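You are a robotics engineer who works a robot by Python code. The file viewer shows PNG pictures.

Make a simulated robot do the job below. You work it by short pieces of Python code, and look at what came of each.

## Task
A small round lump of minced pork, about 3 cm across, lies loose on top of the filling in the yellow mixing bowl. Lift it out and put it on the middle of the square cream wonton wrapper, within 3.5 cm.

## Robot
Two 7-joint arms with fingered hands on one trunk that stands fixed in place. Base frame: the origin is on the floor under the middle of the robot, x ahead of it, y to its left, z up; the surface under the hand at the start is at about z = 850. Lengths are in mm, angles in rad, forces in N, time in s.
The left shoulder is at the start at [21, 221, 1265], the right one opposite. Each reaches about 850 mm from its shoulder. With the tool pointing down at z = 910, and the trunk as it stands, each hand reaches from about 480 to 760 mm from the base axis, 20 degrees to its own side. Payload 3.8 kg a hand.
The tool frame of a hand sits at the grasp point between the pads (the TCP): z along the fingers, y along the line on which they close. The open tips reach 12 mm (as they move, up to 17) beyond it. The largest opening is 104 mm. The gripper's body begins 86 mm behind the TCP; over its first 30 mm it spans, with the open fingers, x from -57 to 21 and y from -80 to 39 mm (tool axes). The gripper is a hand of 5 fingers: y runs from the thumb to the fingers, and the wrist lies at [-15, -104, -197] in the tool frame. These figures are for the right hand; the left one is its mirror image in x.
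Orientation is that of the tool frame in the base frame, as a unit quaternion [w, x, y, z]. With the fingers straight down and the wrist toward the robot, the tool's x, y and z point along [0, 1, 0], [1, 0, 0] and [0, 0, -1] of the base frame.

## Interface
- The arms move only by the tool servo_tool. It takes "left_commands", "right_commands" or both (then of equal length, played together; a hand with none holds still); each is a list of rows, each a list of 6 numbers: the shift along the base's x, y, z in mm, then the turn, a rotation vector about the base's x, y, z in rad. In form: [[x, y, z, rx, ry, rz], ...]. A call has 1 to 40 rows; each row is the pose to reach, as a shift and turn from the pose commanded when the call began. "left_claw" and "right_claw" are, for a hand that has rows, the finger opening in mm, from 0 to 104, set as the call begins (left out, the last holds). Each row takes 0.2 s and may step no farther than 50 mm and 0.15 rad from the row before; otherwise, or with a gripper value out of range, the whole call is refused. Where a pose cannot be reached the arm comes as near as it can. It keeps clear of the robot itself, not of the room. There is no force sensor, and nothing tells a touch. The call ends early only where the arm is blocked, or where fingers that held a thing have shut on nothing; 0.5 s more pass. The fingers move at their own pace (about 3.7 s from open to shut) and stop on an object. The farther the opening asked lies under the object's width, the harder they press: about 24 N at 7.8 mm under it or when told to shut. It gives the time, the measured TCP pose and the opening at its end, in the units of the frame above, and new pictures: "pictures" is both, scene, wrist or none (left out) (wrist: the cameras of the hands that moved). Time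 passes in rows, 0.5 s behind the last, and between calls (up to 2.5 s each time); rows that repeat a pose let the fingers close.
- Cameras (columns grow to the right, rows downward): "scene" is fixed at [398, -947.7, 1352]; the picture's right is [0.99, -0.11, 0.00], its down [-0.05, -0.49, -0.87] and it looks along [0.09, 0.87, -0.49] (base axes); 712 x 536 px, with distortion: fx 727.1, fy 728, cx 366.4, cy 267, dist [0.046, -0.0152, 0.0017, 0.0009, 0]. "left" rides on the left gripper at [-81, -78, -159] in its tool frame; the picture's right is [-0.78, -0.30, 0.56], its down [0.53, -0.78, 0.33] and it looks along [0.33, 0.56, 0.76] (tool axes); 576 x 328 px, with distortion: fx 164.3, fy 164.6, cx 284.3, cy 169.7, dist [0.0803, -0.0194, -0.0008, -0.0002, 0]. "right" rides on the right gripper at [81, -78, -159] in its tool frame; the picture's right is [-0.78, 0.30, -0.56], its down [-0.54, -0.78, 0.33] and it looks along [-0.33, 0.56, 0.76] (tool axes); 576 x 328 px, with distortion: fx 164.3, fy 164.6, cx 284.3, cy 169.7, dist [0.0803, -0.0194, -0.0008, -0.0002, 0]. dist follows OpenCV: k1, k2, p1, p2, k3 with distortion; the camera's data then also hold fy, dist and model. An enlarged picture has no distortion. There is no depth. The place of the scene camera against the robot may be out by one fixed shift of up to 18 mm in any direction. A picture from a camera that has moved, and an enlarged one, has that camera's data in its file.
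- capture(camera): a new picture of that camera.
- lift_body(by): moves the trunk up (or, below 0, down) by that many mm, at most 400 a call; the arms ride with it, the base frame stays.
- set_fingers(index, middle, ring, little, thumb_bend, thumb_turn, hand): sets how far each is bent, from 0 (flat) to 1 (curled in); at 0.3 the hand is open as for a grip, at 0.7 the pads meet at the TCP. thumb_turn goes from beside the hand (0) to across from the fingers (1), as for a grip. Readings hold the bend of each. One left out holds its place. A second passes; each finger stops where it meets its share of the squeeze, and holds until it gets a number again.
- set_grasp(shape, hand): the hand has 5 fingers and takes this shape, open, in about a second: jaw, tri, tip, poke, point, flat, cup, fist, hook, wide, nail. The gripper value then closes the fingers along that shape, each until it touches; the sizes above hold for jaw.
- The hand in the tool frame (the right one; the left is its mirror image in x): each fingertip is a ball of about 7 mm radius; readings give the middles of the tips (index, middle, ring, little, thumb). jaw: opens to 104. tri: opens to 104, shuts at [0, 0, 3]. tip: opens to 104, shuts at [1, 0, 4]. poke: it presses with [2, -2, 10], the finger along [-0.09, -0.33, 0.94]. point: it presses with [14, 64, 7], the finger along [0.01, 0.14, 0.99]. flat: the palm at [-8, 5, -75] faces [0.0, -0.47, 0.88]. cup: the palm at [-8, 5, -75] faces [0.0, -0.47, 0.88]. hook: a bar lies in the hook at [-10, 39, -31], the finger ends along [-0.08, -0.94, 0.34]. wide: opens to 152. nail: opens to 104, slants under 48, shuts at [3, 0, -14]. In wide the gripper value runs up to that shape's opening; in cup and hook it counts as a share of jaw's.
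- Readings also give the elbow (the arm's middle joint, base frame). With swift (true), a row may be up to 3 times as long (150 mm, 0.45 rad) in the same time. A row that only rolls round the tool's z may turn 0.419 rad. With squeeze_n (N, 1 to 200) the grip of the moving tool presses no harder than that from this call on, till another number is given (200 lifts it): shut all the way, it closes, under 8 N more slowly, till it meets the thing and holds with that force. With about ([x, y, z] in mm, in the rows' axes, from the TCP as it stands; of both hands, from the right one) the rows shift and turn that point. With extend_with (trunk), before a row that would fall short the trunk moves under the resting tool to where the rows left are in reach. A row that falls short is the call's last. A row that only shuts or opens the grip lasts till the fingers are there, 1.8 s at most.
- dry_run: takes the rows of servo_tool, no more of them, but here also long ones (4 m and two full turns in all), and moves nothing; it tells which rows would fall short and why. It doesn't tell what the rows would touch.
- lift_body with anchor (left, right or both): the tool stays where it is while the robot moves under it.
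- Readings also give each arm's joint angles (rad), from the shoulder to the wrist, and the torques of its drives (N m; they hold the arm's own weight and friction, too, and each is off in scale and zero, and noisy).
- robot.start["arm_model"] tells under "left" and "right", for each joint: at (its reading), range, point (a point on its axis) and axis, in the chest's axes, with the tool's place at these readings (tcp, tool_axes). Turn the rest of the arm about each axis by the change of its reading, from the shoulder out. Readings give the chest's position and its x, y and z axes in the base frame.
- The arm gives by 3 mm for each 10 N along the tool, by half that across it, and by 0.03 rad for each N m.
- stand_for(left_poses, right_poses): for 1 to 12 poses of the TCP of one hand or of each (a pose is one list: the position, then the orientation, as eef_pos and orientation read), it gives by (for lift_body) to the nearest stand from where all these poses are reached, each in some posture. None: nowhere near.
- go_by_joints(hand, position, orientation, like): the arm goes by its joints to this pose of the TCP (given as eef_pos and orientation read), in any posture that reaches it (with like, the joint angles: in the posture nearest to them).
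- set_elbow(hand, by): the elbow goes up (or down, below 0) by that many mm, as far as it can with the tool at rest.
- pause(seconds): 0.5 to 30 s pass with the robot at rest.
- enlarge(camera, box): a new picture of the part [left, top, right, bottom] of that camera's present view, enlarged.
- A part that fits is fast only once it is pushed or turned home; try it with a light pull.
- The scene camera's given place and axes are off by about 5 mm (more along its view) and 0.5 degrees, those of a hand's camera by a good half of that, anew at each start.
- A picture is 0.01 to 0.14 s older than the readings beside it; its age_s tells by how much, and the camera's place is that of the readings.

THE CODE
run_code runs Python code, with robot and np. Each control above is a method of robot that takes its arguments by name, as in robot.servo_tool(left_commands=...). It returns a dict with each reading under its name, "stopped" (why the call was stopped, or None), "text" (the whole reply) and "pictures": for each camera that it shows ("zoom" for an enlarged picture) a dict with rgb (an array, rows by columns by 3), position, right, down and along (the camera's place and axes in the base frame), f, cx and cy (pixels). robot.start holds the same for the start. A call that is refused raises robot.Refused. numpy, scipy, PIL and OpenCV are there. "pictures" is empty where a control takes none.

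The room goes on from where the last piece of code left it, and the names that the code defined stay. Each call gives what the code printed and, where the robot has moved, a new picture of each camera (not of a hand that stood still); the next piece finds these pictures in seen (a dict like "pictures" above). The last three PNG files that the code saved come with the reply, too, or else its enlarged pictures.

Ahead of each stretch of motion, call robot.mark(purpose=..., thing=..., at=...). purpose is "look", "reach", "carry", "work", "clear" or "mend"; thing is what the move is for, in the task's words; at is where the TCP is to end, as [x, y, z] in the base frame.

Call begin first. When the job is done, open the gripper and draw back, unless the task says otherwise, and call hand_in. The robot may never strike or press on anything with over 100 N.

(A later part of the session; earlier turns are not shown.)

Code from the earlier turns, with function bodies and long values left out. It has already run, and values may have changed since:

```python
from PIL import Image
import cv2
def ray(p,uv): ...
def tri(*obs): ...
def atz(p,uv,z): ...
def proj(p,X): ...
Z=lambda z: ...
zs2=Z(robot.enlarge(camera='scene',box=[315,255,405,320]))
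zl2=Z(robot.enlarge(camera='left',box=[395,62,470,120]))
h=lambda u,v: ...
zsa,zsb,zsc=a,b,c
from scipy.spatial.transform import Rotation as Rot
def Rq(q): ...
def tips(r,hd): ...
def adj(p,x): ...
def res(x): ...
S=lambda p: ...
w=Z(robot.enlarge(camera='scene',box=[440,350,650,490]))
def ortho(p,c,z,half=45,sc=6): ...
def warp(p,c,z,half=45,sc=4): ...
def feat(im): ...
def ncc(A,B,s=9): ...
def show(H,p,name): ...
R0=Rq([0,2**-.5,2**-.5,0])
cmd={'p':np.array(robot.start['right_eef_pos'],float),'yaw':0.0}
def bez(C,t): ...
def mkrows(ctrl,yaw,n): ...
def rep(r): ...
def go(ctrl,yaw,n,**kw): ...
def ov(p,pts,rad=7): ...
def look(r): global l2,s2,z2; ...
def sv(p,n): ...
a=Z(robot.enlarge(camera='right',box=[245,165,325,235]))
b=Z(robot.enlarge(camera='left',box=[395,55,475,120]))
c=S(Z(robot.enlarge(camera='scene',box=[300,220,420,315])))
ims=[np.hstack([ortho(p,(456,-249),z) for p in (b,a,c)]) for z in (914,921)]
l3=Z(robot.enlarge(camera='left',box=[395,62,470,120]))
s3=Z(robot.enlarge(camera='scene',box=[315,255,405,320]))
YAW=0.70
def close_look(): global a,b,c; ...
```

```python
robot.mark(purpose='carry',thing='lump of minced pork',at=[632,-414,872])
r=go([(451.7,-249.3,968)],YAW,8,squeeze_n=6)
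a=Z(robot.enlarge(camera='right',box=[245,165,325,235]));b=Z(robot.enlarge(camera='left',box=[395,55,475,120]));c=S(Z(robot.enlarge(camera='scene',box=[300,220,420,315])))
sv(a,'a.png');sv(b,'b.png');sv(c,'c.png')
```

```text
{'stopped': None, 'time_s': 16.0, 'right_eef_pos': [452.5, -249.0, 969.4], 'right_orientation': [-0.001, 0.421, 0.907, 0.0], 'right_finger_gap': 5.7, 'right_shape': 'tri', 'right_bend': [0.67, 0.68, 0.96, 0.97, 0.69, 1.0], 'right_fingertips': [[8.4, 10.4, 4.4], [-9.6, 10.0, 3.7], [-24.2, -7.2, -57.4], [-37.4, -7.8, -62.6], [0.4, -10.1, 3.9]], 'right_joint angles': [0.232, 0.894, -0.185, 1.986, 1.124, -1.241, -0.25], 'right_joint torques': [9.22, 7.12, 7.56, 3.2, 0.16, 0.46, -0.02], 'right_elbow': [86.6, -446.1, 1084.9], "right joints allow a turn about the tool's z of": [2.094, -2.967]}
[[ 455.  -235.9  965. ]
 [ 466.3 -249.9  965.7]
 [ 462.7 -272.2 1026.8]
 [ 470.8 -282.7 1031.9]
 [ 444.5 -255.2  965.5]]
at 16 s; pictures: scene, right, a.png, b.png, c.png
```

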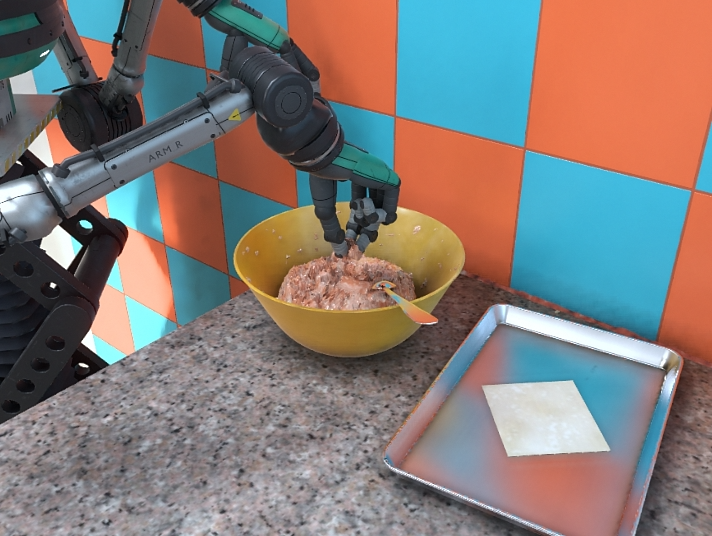

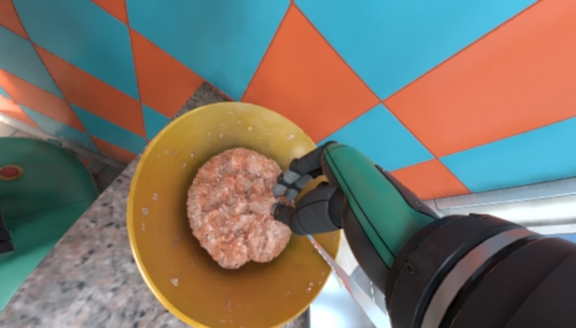

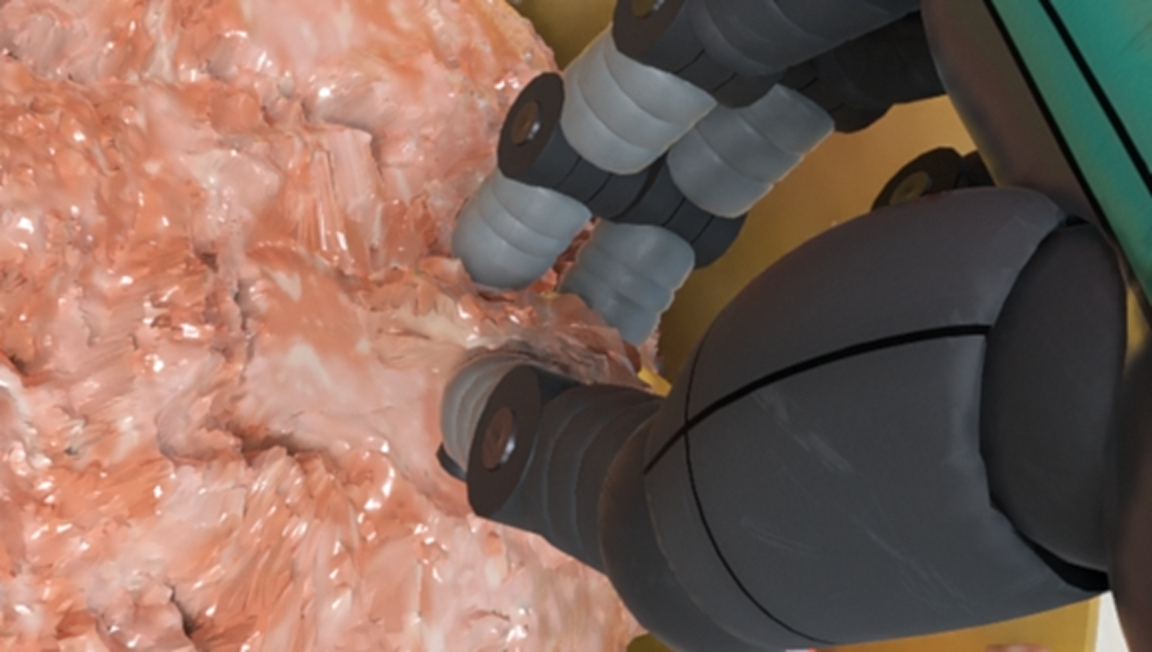

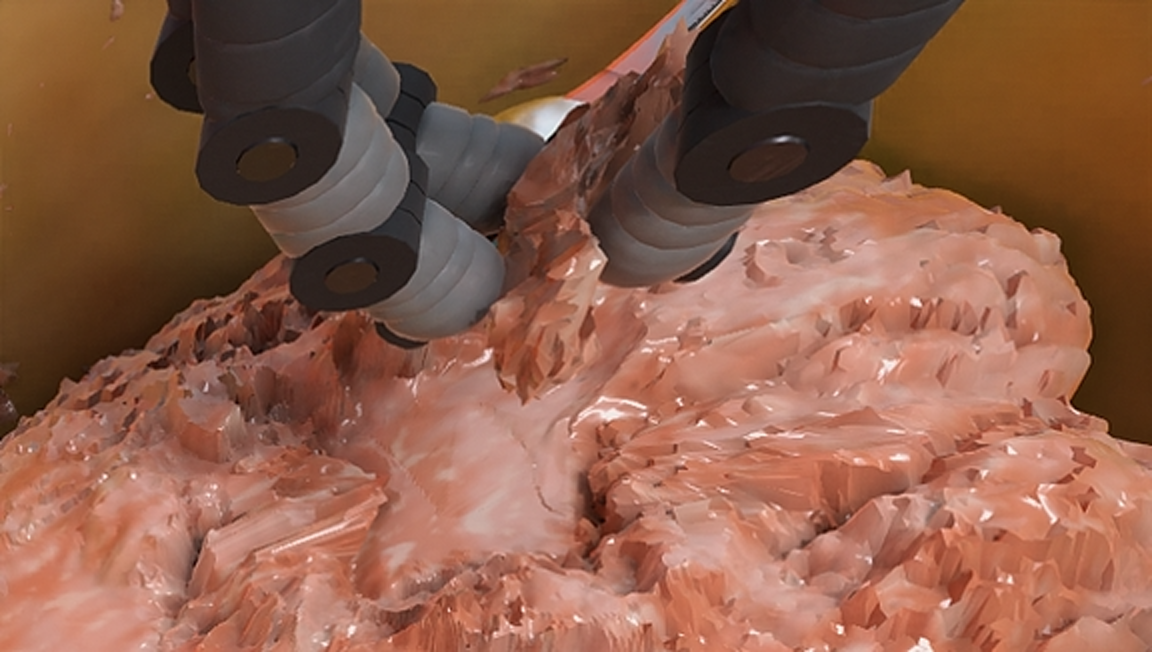

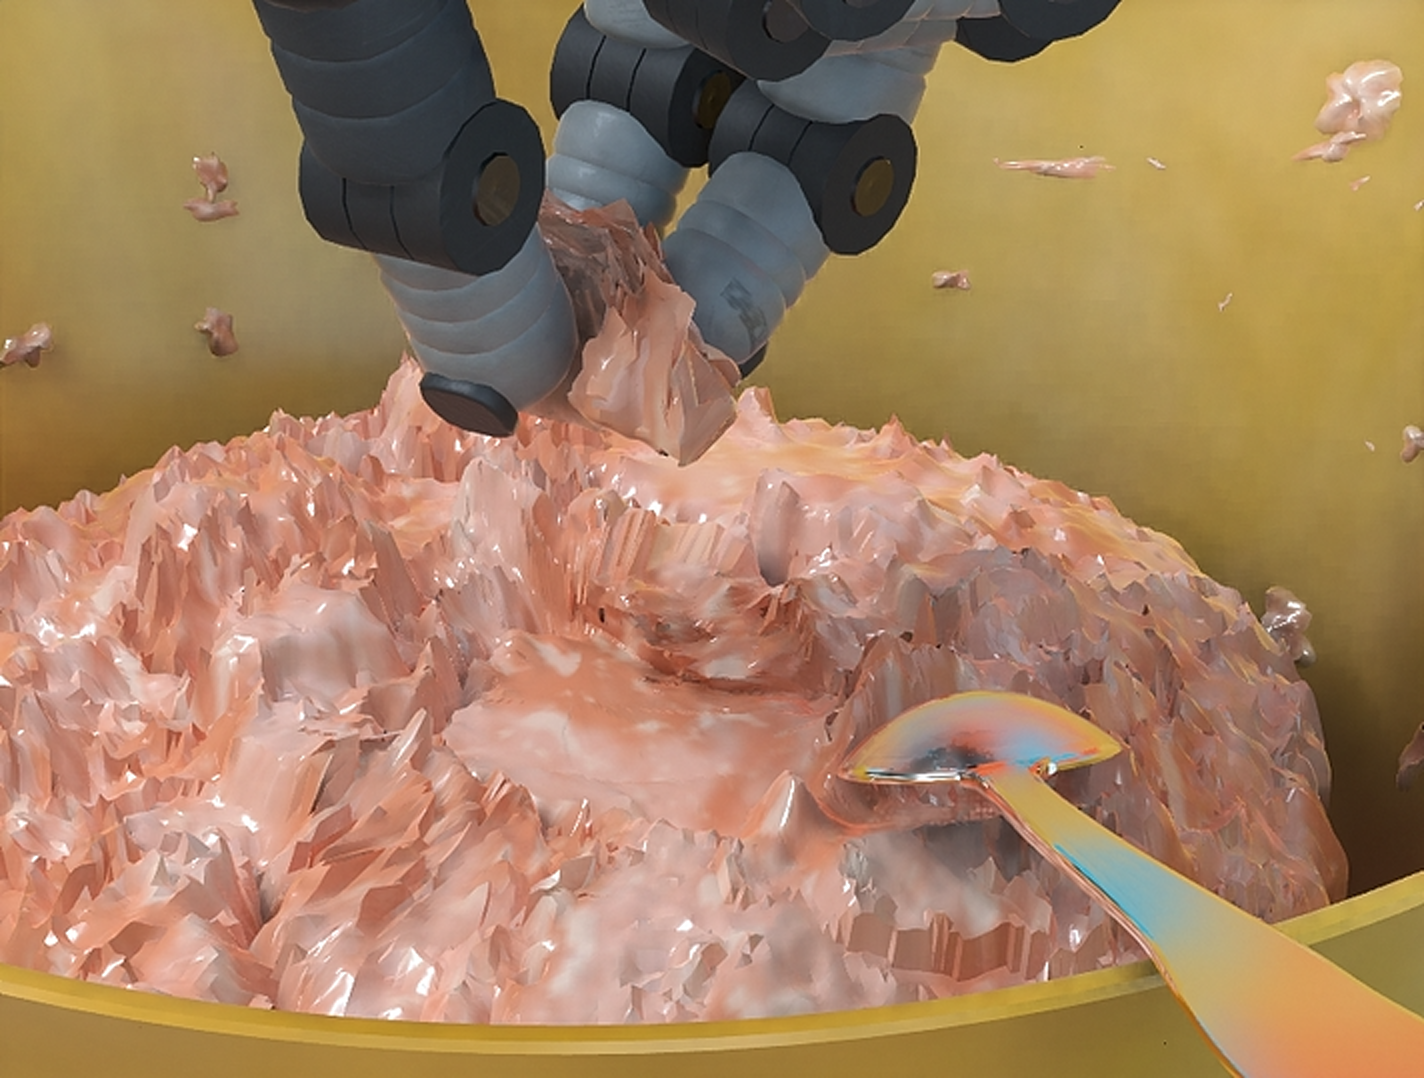

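```python
ctrl=[(470,-265,1030),(632,-415,1050),(632,-415,882)]
rows=mkrows(ctrl,0.6,16)
th=np.linspace(0,6.28,90)
obs=np.vstack([np.c_[456+129*np.cos(th),-236+129*np.sin(th),np.full(90,956)],np.linspace((490,-290,935),(515,-433,986),30)])
parts={'lump':((0,0,5),20),'thumb':((0,-35,-40),16),'thumbbase':((0,-45,-85),28),'palm':((-15,-40,-110),42),'j7':((-15,-71,-153),42),'wrist':((-15,-104,-197),50),'cam':((81,-78,-159),22),'curl':((-35,15,-45),30)}
for k,(q,rad) in parts.items():
    print(k,round(min(np.linalg.norm(obs-(cmd['p']+row[:3]+(Rot.from_rotvec([0,0,cmd['yaw']+row[5]])*R0).apply(q)),axis=1).min()-rad for row in rows)))
print(robot.dry_run(right_commands=rows)['text'])
```

```text
lump 31
thumb 57
thumbbase 51
palm 52
j7 48
wrist 64
cam 44
curl 54
every row is in reach
right fingertips at the last pose, as now bent (base frame): [[637.0, -401.0, 879.0], [646.0, -416.0, 879.0], [641.0, -438.0, 940.0], [647.0, -449.0, 946.0], [624.0, -419.0, 880.0]]
at 16 s; pictures: scene
```

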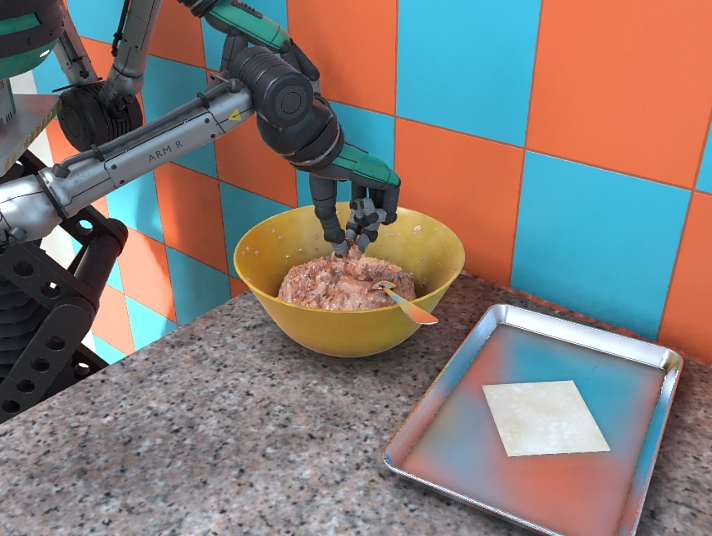

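```python
YAW=0.6
r=go([(470,-265,1030),(632,-415,1055),(632,-415,875)],YAW,16)
def wlook():
    global a,c
    a=Z(robot.enlarge(camera='right',box=[215,140,355,260]));c=S(Z(robot.enlarge(camera='scene',box=[470,350,625,470])))
    sv(a,'a.png');sv(c,'c.png')
wlook()
```

```text
{'stopped': None, 'time_s': 19.8, 'right_eef_pos': [630.3, -413.1, 876.8], 'right_orientation': [0.0, 0.467, 0.884, -0.001], 'right_finger_gap': 5.3, 'right_shape': 'tri', 'right_bend': [0.67, 0.68, 0.96, 0.97, 0.69, 1.0], 'right_fingertips': [[8.4, 10.4, 4.4], [-9.6, 10.0, 3.7], [-24.2, -7.2, -57.4], [-37.4, -7.8, -62.6], [0.4, -10.1, 3.9]], 'right_joint angles': [1.168, 0.468, -0.328, 0.178, 1.136, -1.051, -1.26], 'right_joint torques': [16.06, 3.15, 1.58, 5.07, 0.44, 0.16, 0.07], 'right_elbow': [274.7, -343.2, 1180.3], "right joints allow a turn about the tool's z of": [0.0, 0.0]}
[[ 634.2 -400.3  872.4]
 [ 644.  -415.4  873.1]
 [ 638.  -437.   934.2]
 [ 645.  -448.3  939.4]
 [ 621.7 -418.5  872.9]]
at 20 s; pictures: scene, right, a.png, c.png
```

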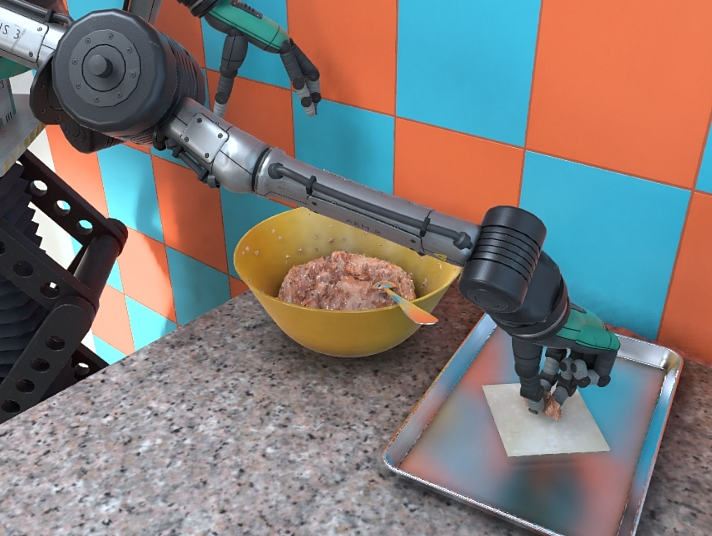

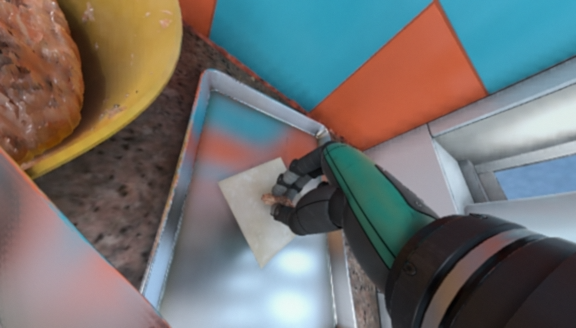

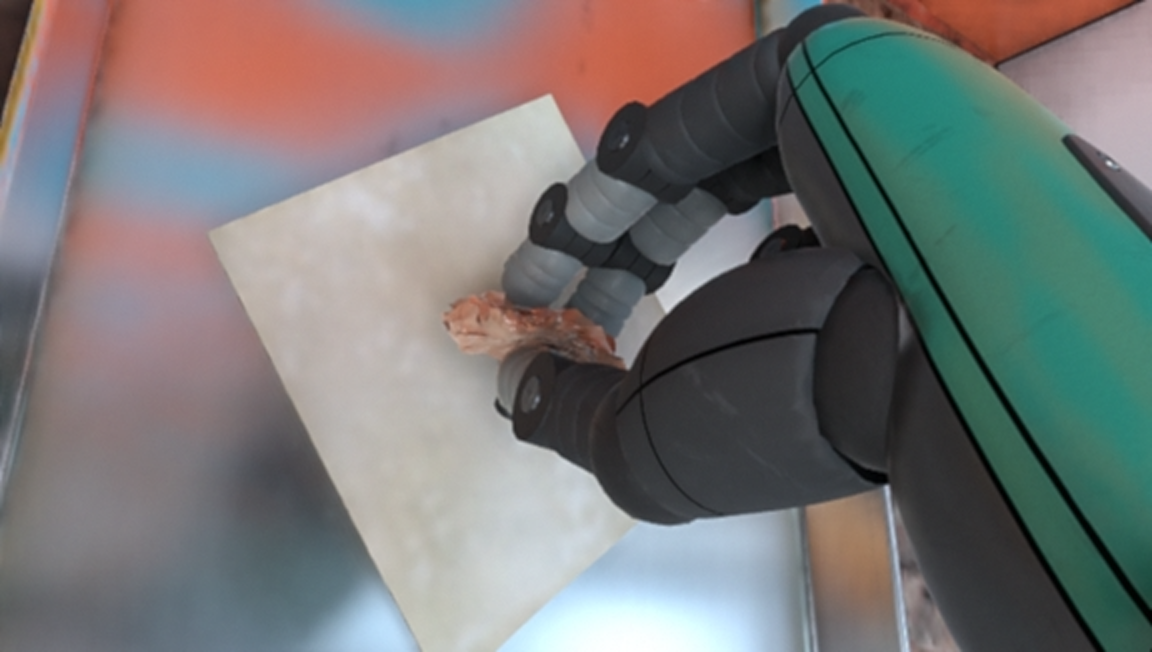

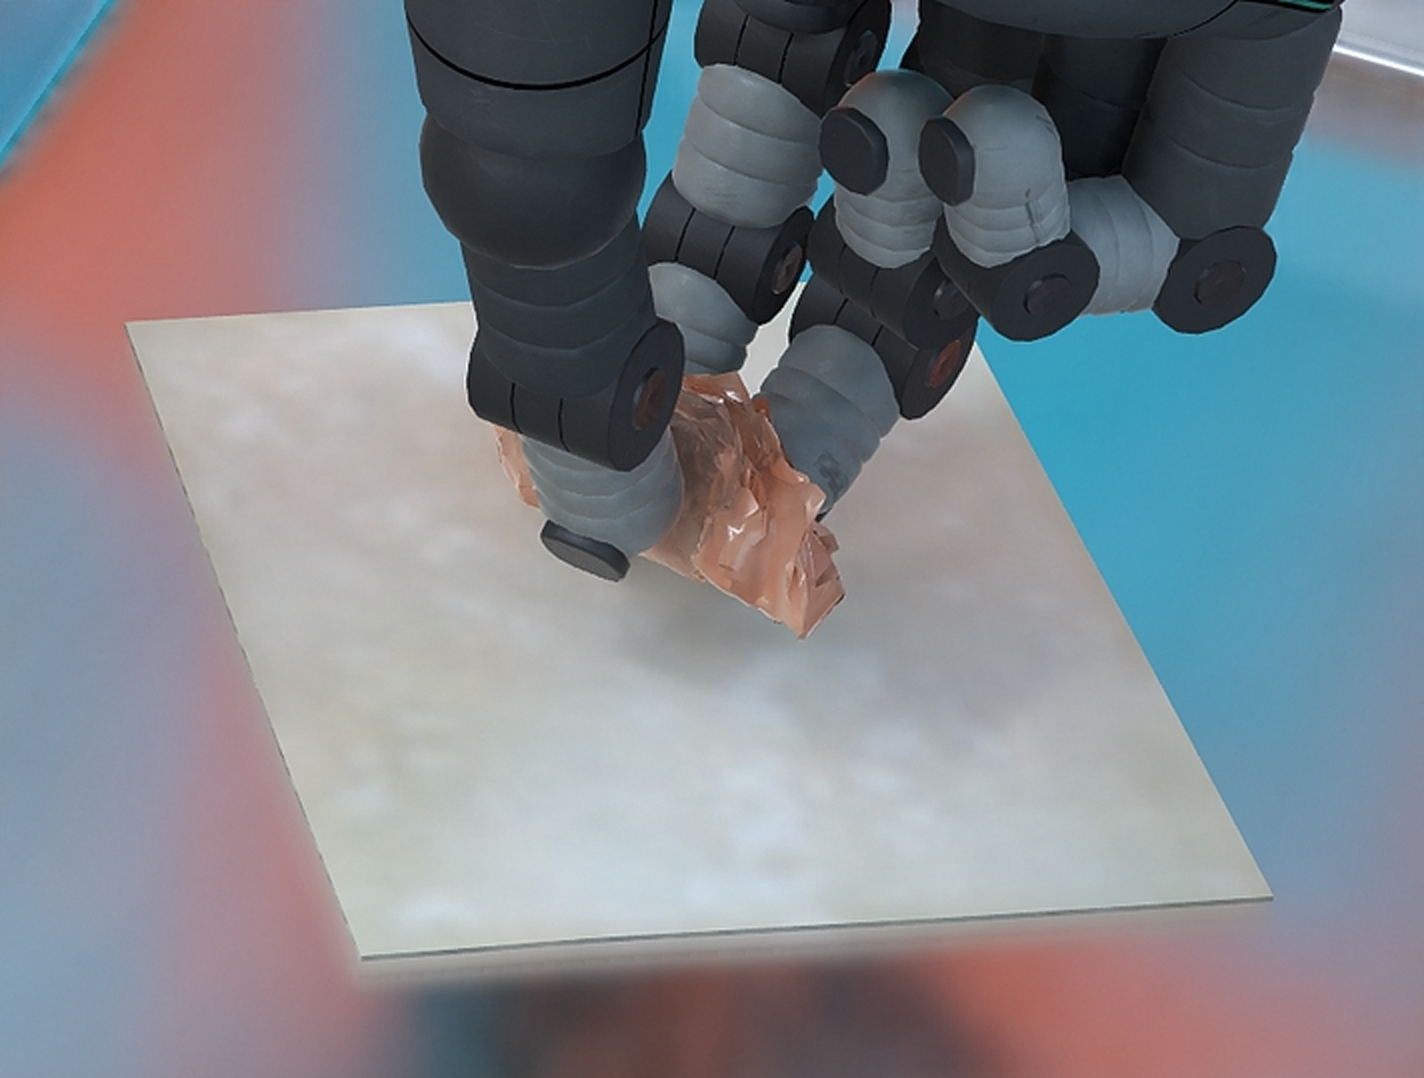

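```python
print(tri((a,h(208,233)),(c,h(125,323))),tri((a,h(551,94)),(S(w),(452,135.5))))
print(proj(c,tips(r,'right')[[0,1,4]])*2, r['chest position'], a['position'])
print('lump ends',tri((a,h(445,320)),(c,h(497,440))))
for tgt,yw in (((632,-415,866),0.6),((631,-414,866),0.5),((629,-413,866),0.48)):
    print(robot.dry_run(right_commands=mkrows([tgt],yw,4))['text'])
```

```text
(array([ 583.9, -363. ,  852.7]), [0.6, 0.6]) (array([ 682. , -363.5,  852.5]), [0.4, 0.4])
[[665.26318156 363.30867476]
 [795.82813106 439.86026183]
 [606.08094728 472.71169042]] [-19.9, -0.1, 1267.0] [ 521.4 -391.4 1036.5]
lump ends (array([ 615.9, -401.1,  863.9]), [0.3, 0.3])
right hand would fall short: row 1, 2, 3, 4 (row 1: the arm is stretched; short by 3.0 mm and 0.0 rad; the last pose is in reach with the trunk moved by -150.0 mm; with extend_with the robot looks for a place from which the rows are in reach)
right fingertips at the last pose, as now bent (base frame): [[637.0, -401.0, 863.0], [646.0, -416.0, 863.0], [641.0, -438.0, 924.0], [647.0, -449.0, 930.0], [624.0, -419.0, 864.0]]
every row is in reach
right fingertips at the last pose, as now bent (base frame): [[637.0, -400.0, 863.0], [645.0, -416.0, 863.0], [637.0, -438.0, 924.0], [642.0, -449.0, 930.0], [623.0, -418.0, 864.0]]
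every row is in reach
right fingertips at the last pose, as now bent (base frame): [[636.0, -400.0, 863.0], [643.0, -415.0, 863.0], [635.0, -437.0, 924.0], [640.0, -448.0, 930.0], [621.0, -416.0, 864.0]]
at 20 s; pictures: scene
```

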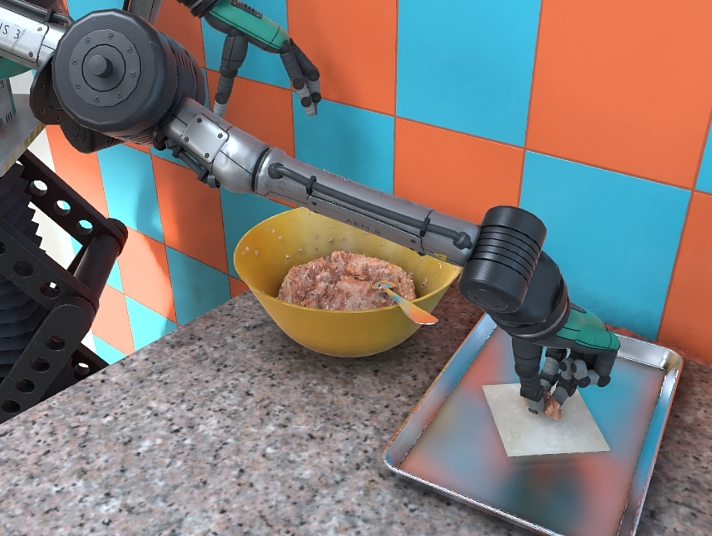

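```python
robot.mark(purpose='carry',thing='lump of minced pork',at=[630,-414,866])
YAW=0.48
r=go([(630,-414,865.5)],YAW,4)
if r['stopped'] is None and r['right_eef_pos'][2]<869.5:
    robot.mark(purpose='clear',thing='lump of minced pork',at=[630,-414,866])
    r=robot.servo_tool(right_commands=[[0,0,0,0,0,0]],right_claw=40);rep(r)
wlook()
```

```text
{'stopped': None, 'time_s': 21.1, 'right_eef_pos': [630.4, -412.5, 868.1], 'right_orientation': [0.001, 0.518, 0.855, -0.003], 'right_finger_gap': 5.3, 'right_shape': 'tri', 'right_bend': [0.67, 0.68, 0.96, 0.97, 0.69, 1.0], 'right_fingertips': [[8.4, 10.4, 4.4], [-9.6, 10.0, 3.7], [-24.2, -7.2, -57.4], [-37.4, -7.8, -62.6], [0.4, -10.1, 3.9]], 'right_joint angles': [0.976, 0.531, -0.361, 0.494, 1.133, -1.009, -0.981], 'right_joint torques': [15.61, 4.27, 3.4, 4.45, 0.41, 0.31, -0.03], 'right_elbow': [244.5, -360.2, 1136.9], "right joints allow a turn about the tool's z of": [1.92, 0.0]}
[[ 635.7 -400.3  863.6]
 [ 643.7 -416.4  864.4]
 [ 635.3 -436.9  925.6]
 [ 640.9 -448.9  930.9]
 [ 621.3 -416.8  864.2]]
{'stopped': None, 'time_s': 22.1, 'right_eef_pos': [630.6, -412.3, 867.8], 'right_orientation': [0.0, 0.518, 0.855, -0.002], 'right_finger_gap': 38.6, 'right_shape': 'tri', 'right_bend': [0.54, 0.55, 0.95, 0.96, 0.56, 1.0], 'right_fingertips': [[8.0, 26.9, 4.0], [-9.0, 27.6, 4.8], [-24.7, -6.9, -54.4], [-36.9, -7.7, -61.3], [0.5, -27.5, 3.1]], 'right_joint angles': [0.979, 0.529, -0.361, 0.485, 1.133, -1.007, -0.986], 'right_joint torques': [15.62, 4.74, 3.22, 4.83, 0.38, 0.29, 0.02], 'right_elbow': [247.4, -360.0, 1136.4], "right joints allow a turn about the tool's z of": [1.92, 0.0]}
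[[ 650.7 -392.8  863.7]
 [ 659.2 -407.5  862.9]
 [ 636.  -437.2  922.3]
 [ 641.  -448.4  929.2]
 [ 606.  -424.6  864.8]]
at 22 s; pictures: scene, right, a.png, c.png
```

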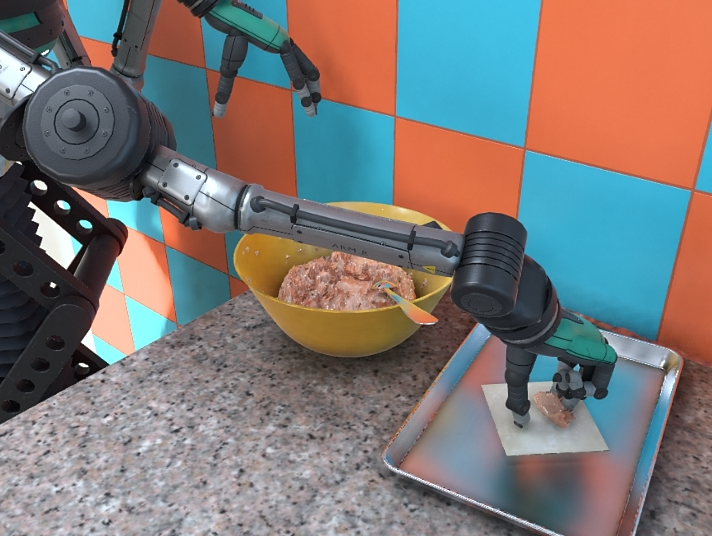

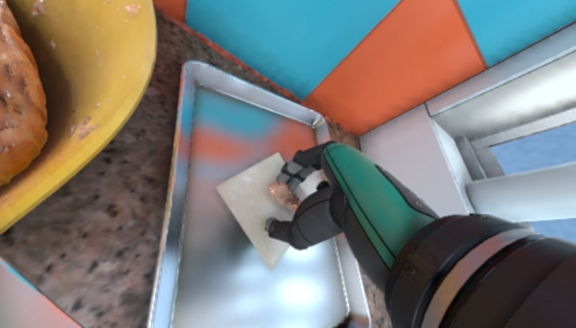

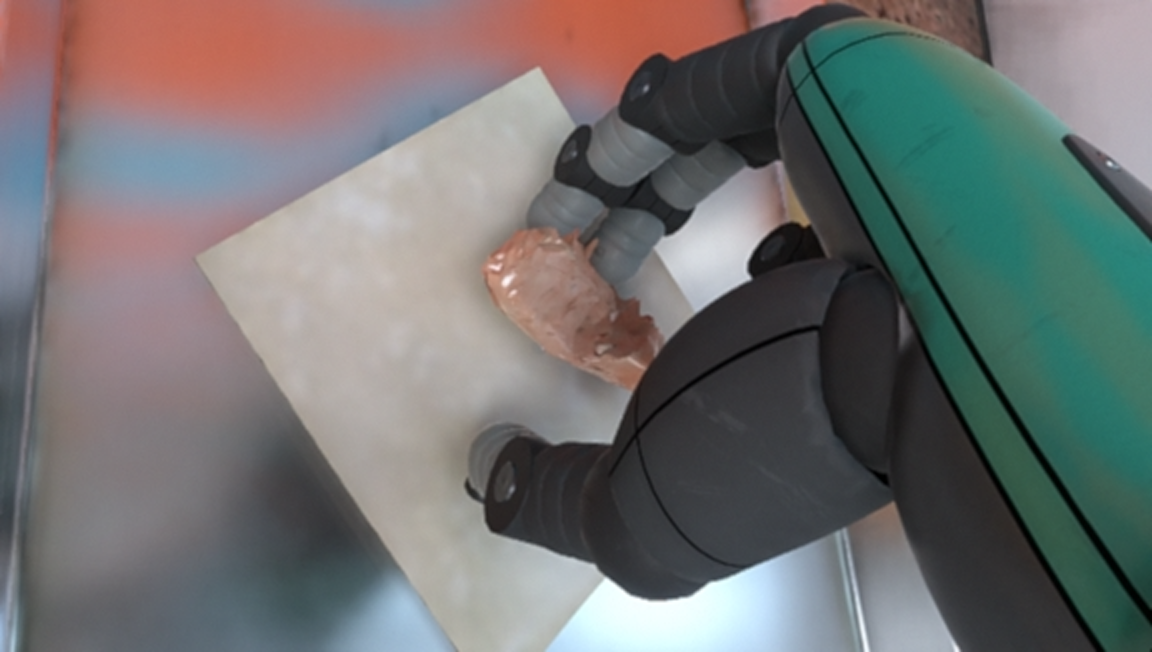

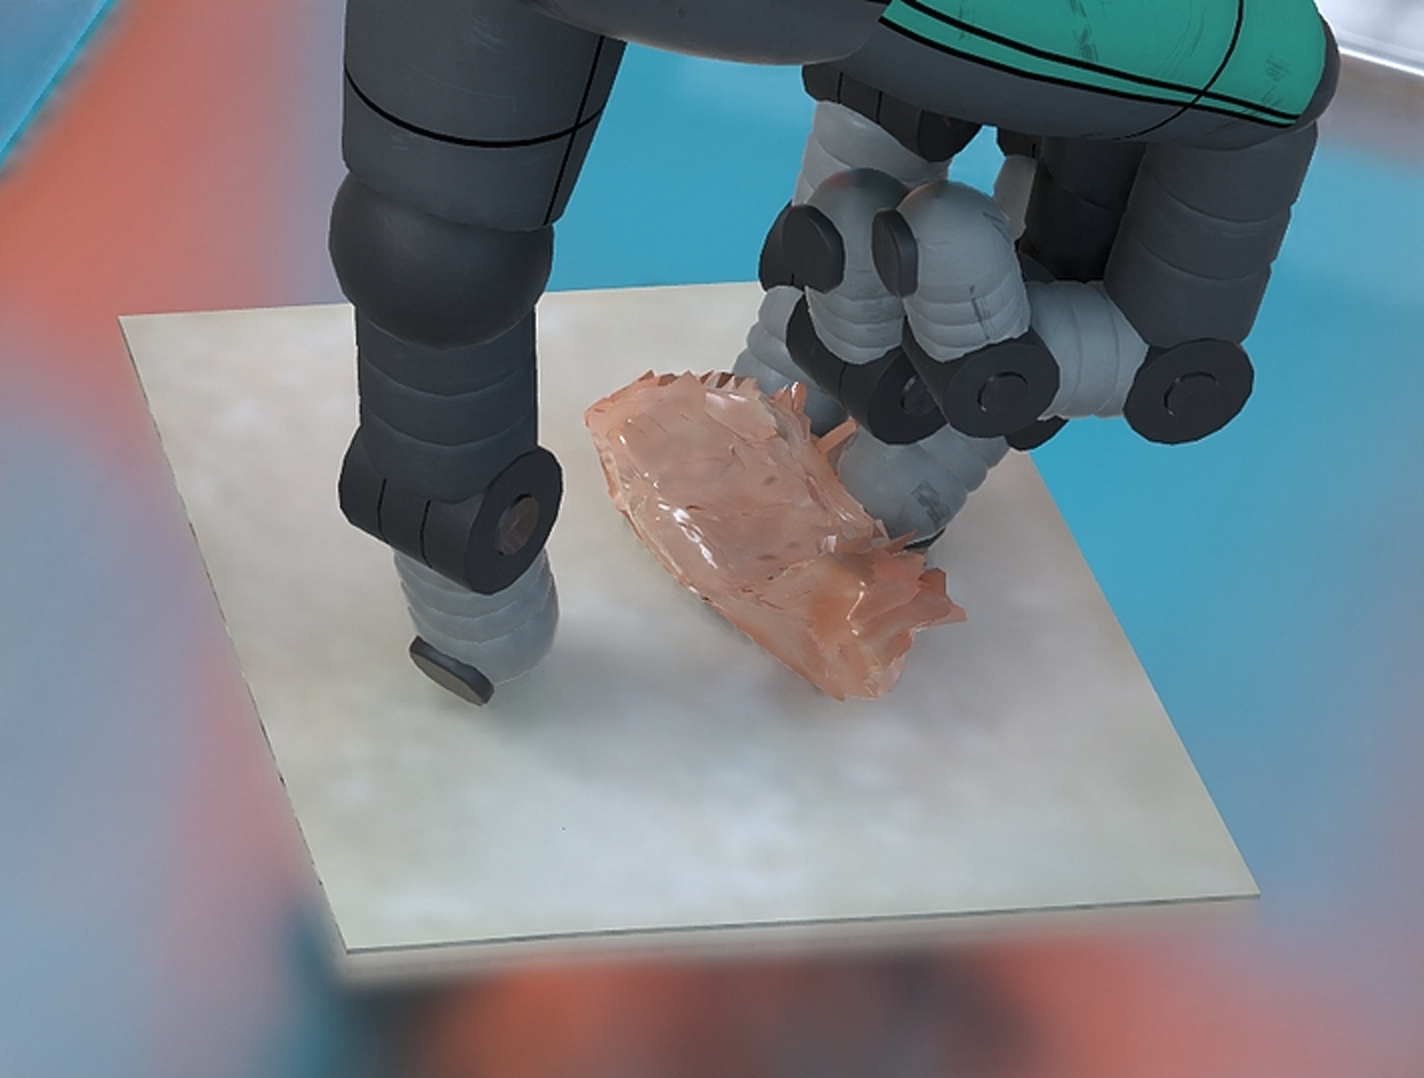

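```python
robot.mark(purpose='clear',thing='lump of minced pork',at=[630,-414,896])
r=robot.servo_tool(right_commands=[[0,0,z,0,0,0] for z in (0.3,0.8,1.5,4,12,22,30)],right_claw=70);cmd['p']=cmd['p']+[0,0,30];rep(r)
wlook()
```

```text
{'stopped': None, 'time_s': 24.3, 'right_eef_pos': [628.5, -412.7, 894.2], 'right_orientation': [0.0, 0.518, 0.855, -0.002], 'right_finger_gap': 70.6, 'right_shape': 'tri', 'right_bend': [0.43, 0.43, 0.95, 0.96, 0.43, 0.99], 'right_fingertips': [[8.2, 42.0, 3.8], [-7.9, 41.6, 4.1], [-24.7, -6.9, -54.4], [-36.9, -7.7, -61.3], [0.1, -44.0, 2.6]], 'right_joint angles': [0.93, 0.583, -0.36, 0.66, 1.115, -1.073, -0.873], 'right_joint torques': [15.84, 4.78, 4.28, 4.54, 0.43, 0.35, -0.04], 'right_elbow': [231.8, -371.1, 1131.5], "right joints allow a turn about the tool's z of": [1.92, -0.175]}
[[ 661.9 -386.   890.2]
 [ 669.  -400.5  890. ]
 [ 633.9 -437.6  948.7]
 [ 638.9 -448.8  955.6]
 [ 589.4 -433.   891.8]]
at 24 s; pictures: scene, right, a.png, c.png
```

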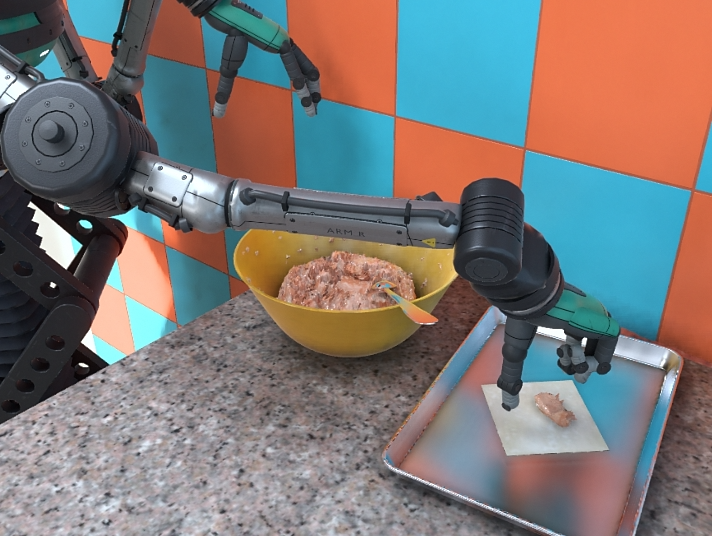

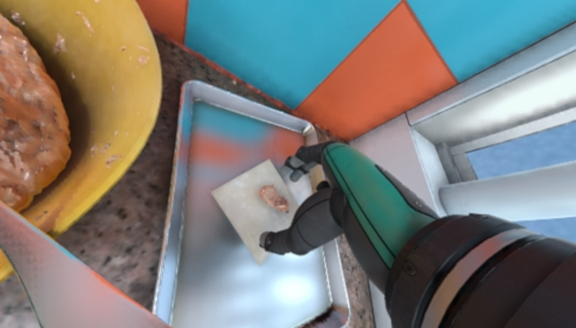

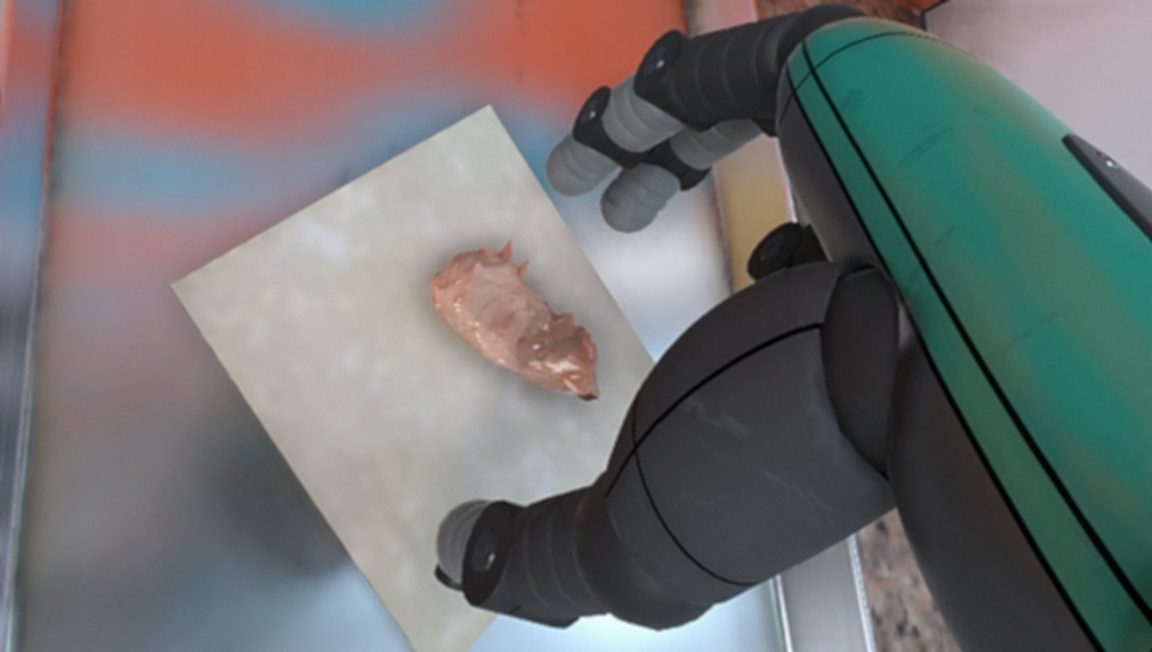

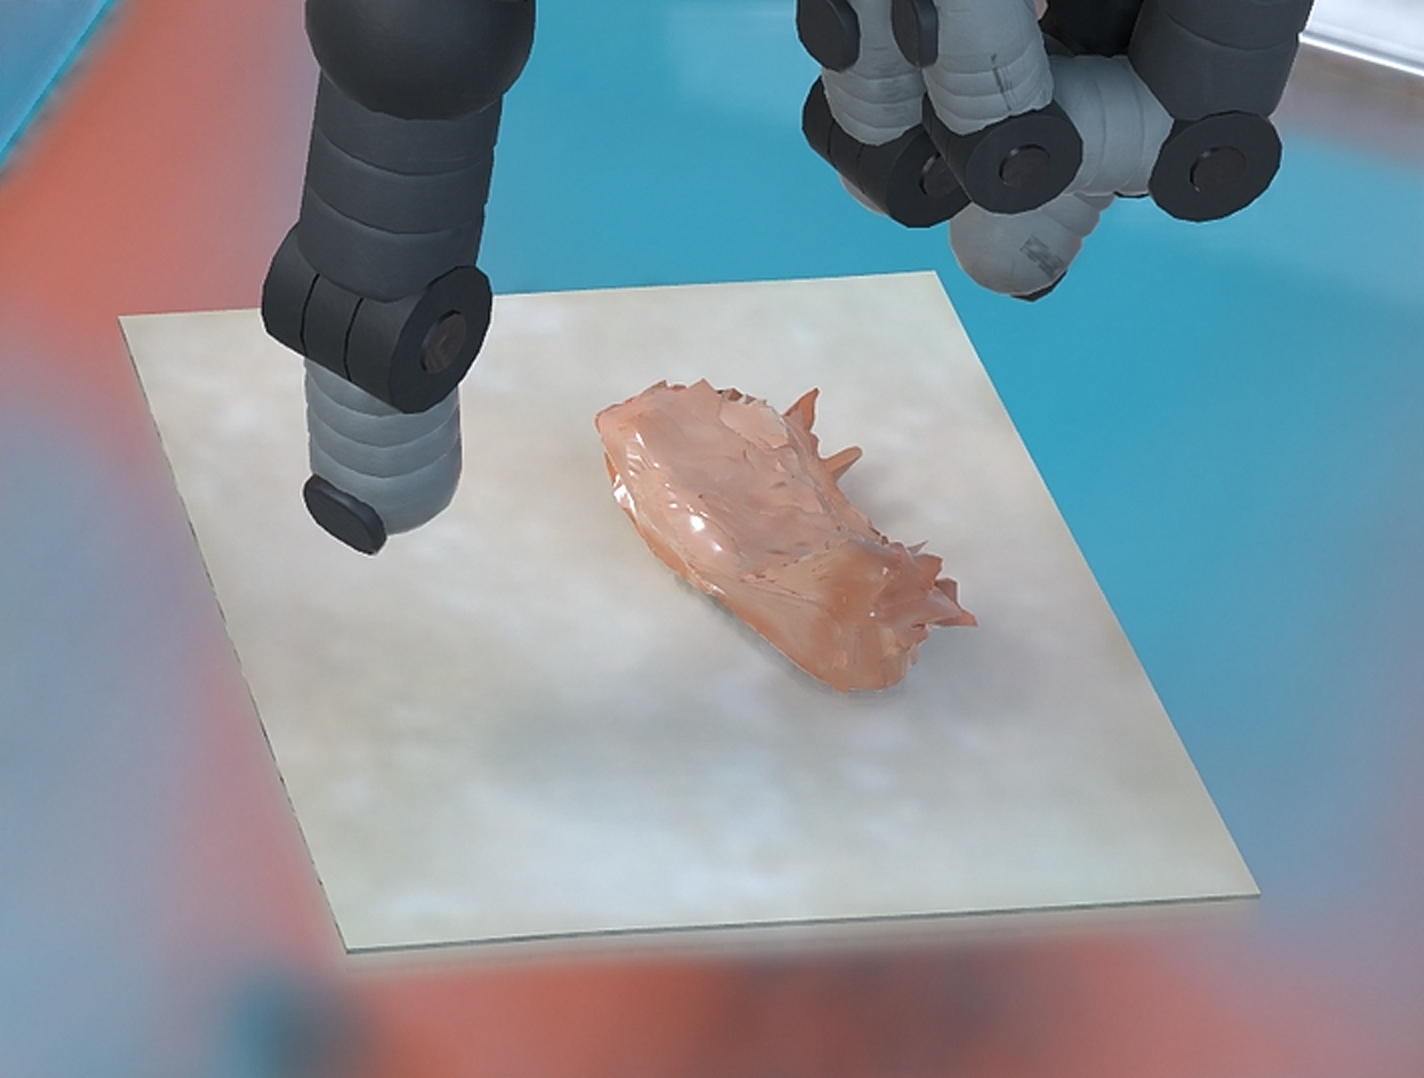

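```python
Wc=np.array([atz(c,h(*u),852.6) for u in ((118,317),(935,271),(1260,894),(347,950))]).mean(0)
Lc=tri((a,h(515,322)),(c,h(775,535)));print(Wc,Lc,np.linalg.norm(Lc[0][:2]-Wc[:2]))
robot.mark(purpose='clear',thing='lump of minced pork',at=[615,-414,1040])
r=go([(630,-414,990),(615,-414,1040)],YAW,8,right_claw=104)
c=S(Z(robot.enlarge(camera='scene',box=[470,350,625,470])));sv(c,'c.png')
bb=Z(robot.enlarge(camera='scene',box=[220,185,480,370]));Image.fromarray(np.hstack([zsc['rgb'],bb['rgb']])).save('b.png')
```

```text
[ 631.15 -414.7   852.6 ] (array([ 643.7, -414.6,  859.1]), [0.0, 0.0]) 12.55039840005096
{'stopped': None, 'time_s': 26.3, 'right_eef_pos': [617.9, -415.3, 1038.2], 'right_orientation': [0.001, 0.518, 0.855, -0.003], 'right_finger_gap': 97.5, 'right_shape': 'tri', 'right_bend': [0.3, 0.3, 0.95, 0.96, 0.35, 0.97], 'right_fingertips': [[8.6, 59.5, 3.1], [-8.8, 58.5, 3.7], [-24.7, -6.9, -54.4], [-36.9, -7.7, -61.3], [-0.2, -60.5, 1.0]], 'right_joint angles': [0.983, 0.724, -0.33, 1.016, 1.094, -1.358, -0.613], 'right_joint torques': [15.01, 4.99, 5.3, 4.23, 0.27, 0.38, -0.03], 'right_elbow': [221.1, -406.6, 1154.7], "right joints allow a turn about the tool's z of": [2.269, -0.349]}
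[[ 666.7 -380.1 1034.8]
 [ 673.8 -396.  1034.3]
 [ 623.3 -440.1 1092.7]
 [ 628.2 -451.2 1099.7]
 [ 564.4 -443.5 1037.4]]
at 28 s; pictures: scene, right, c.png, b.png
```

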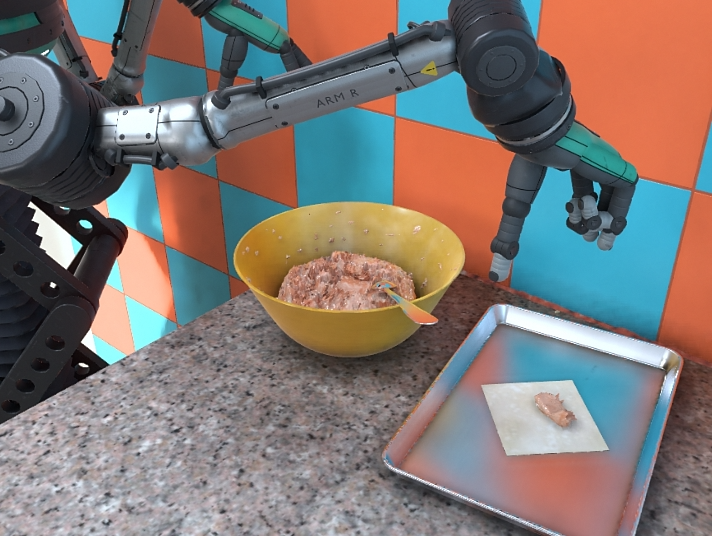

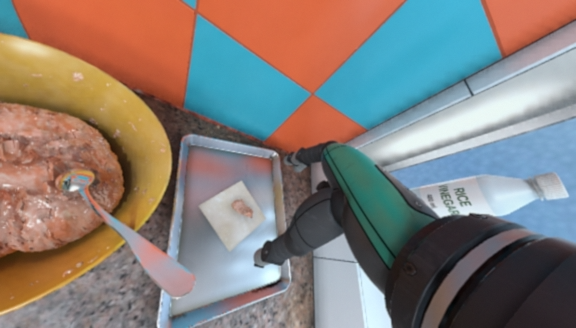

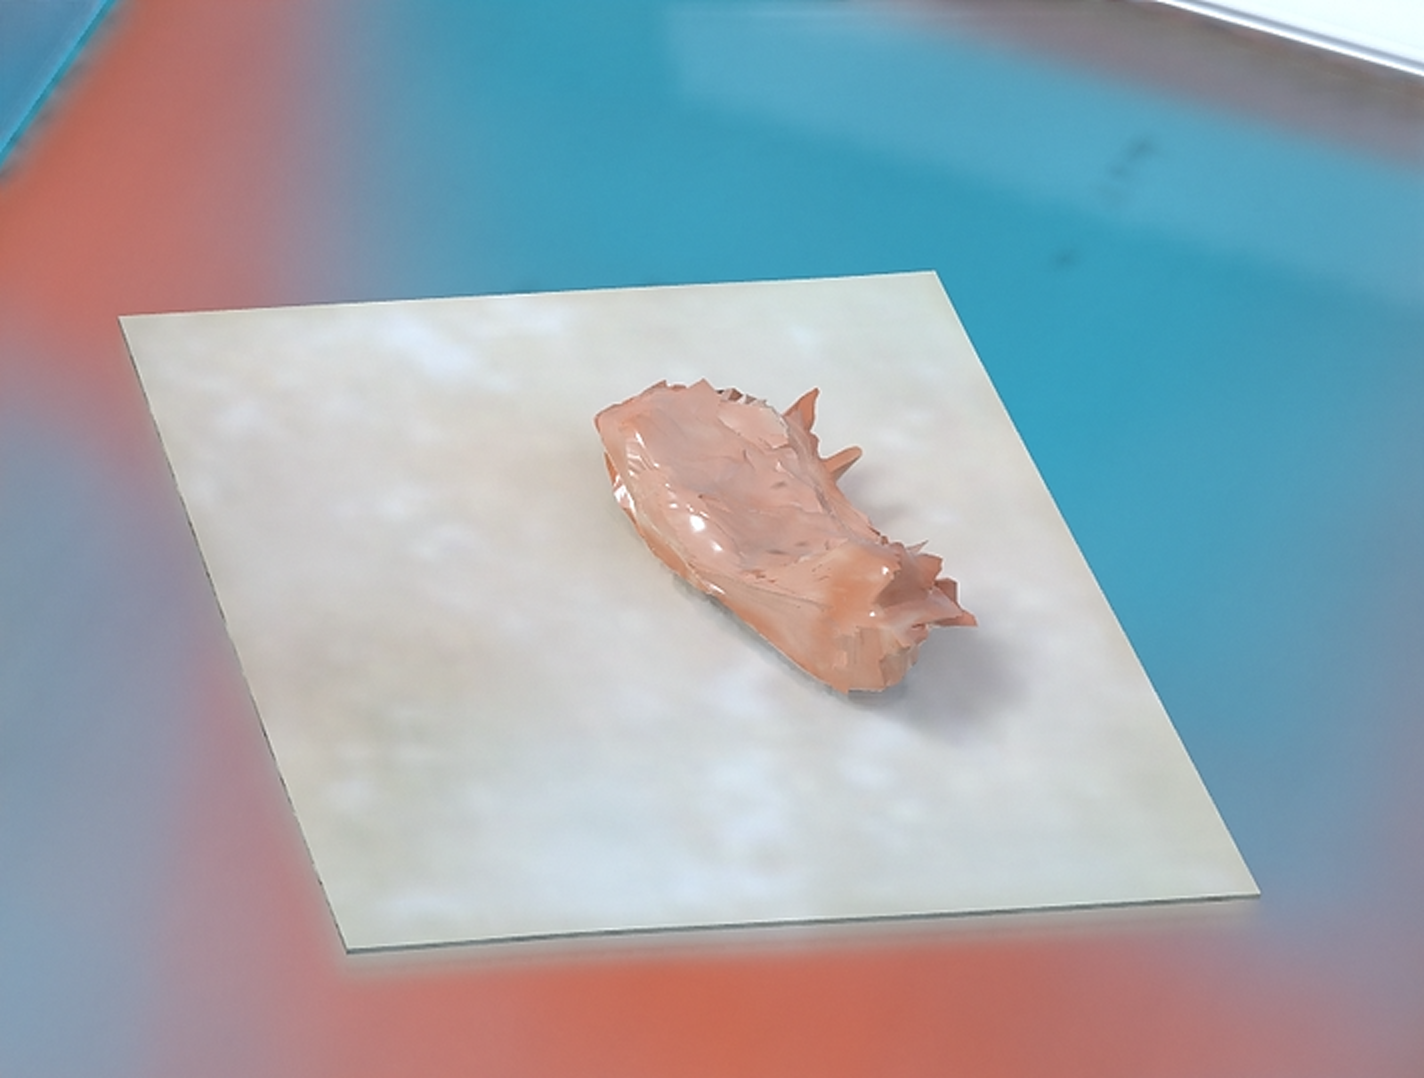

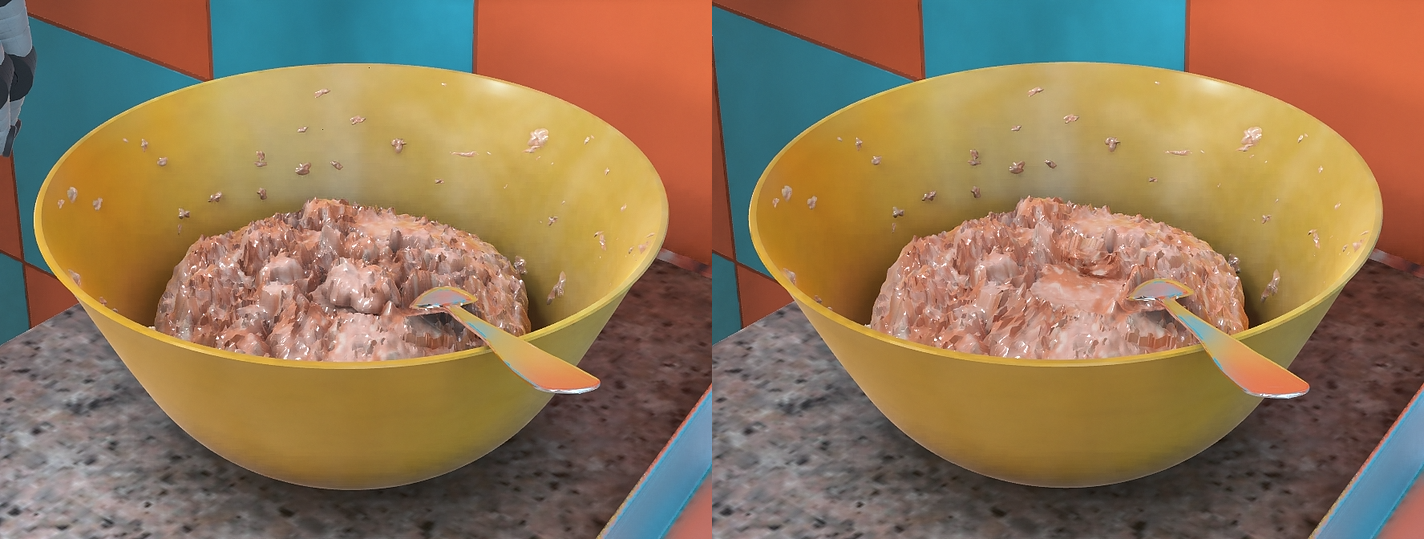

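Request:
hand_in()

```text
Handed in.
```

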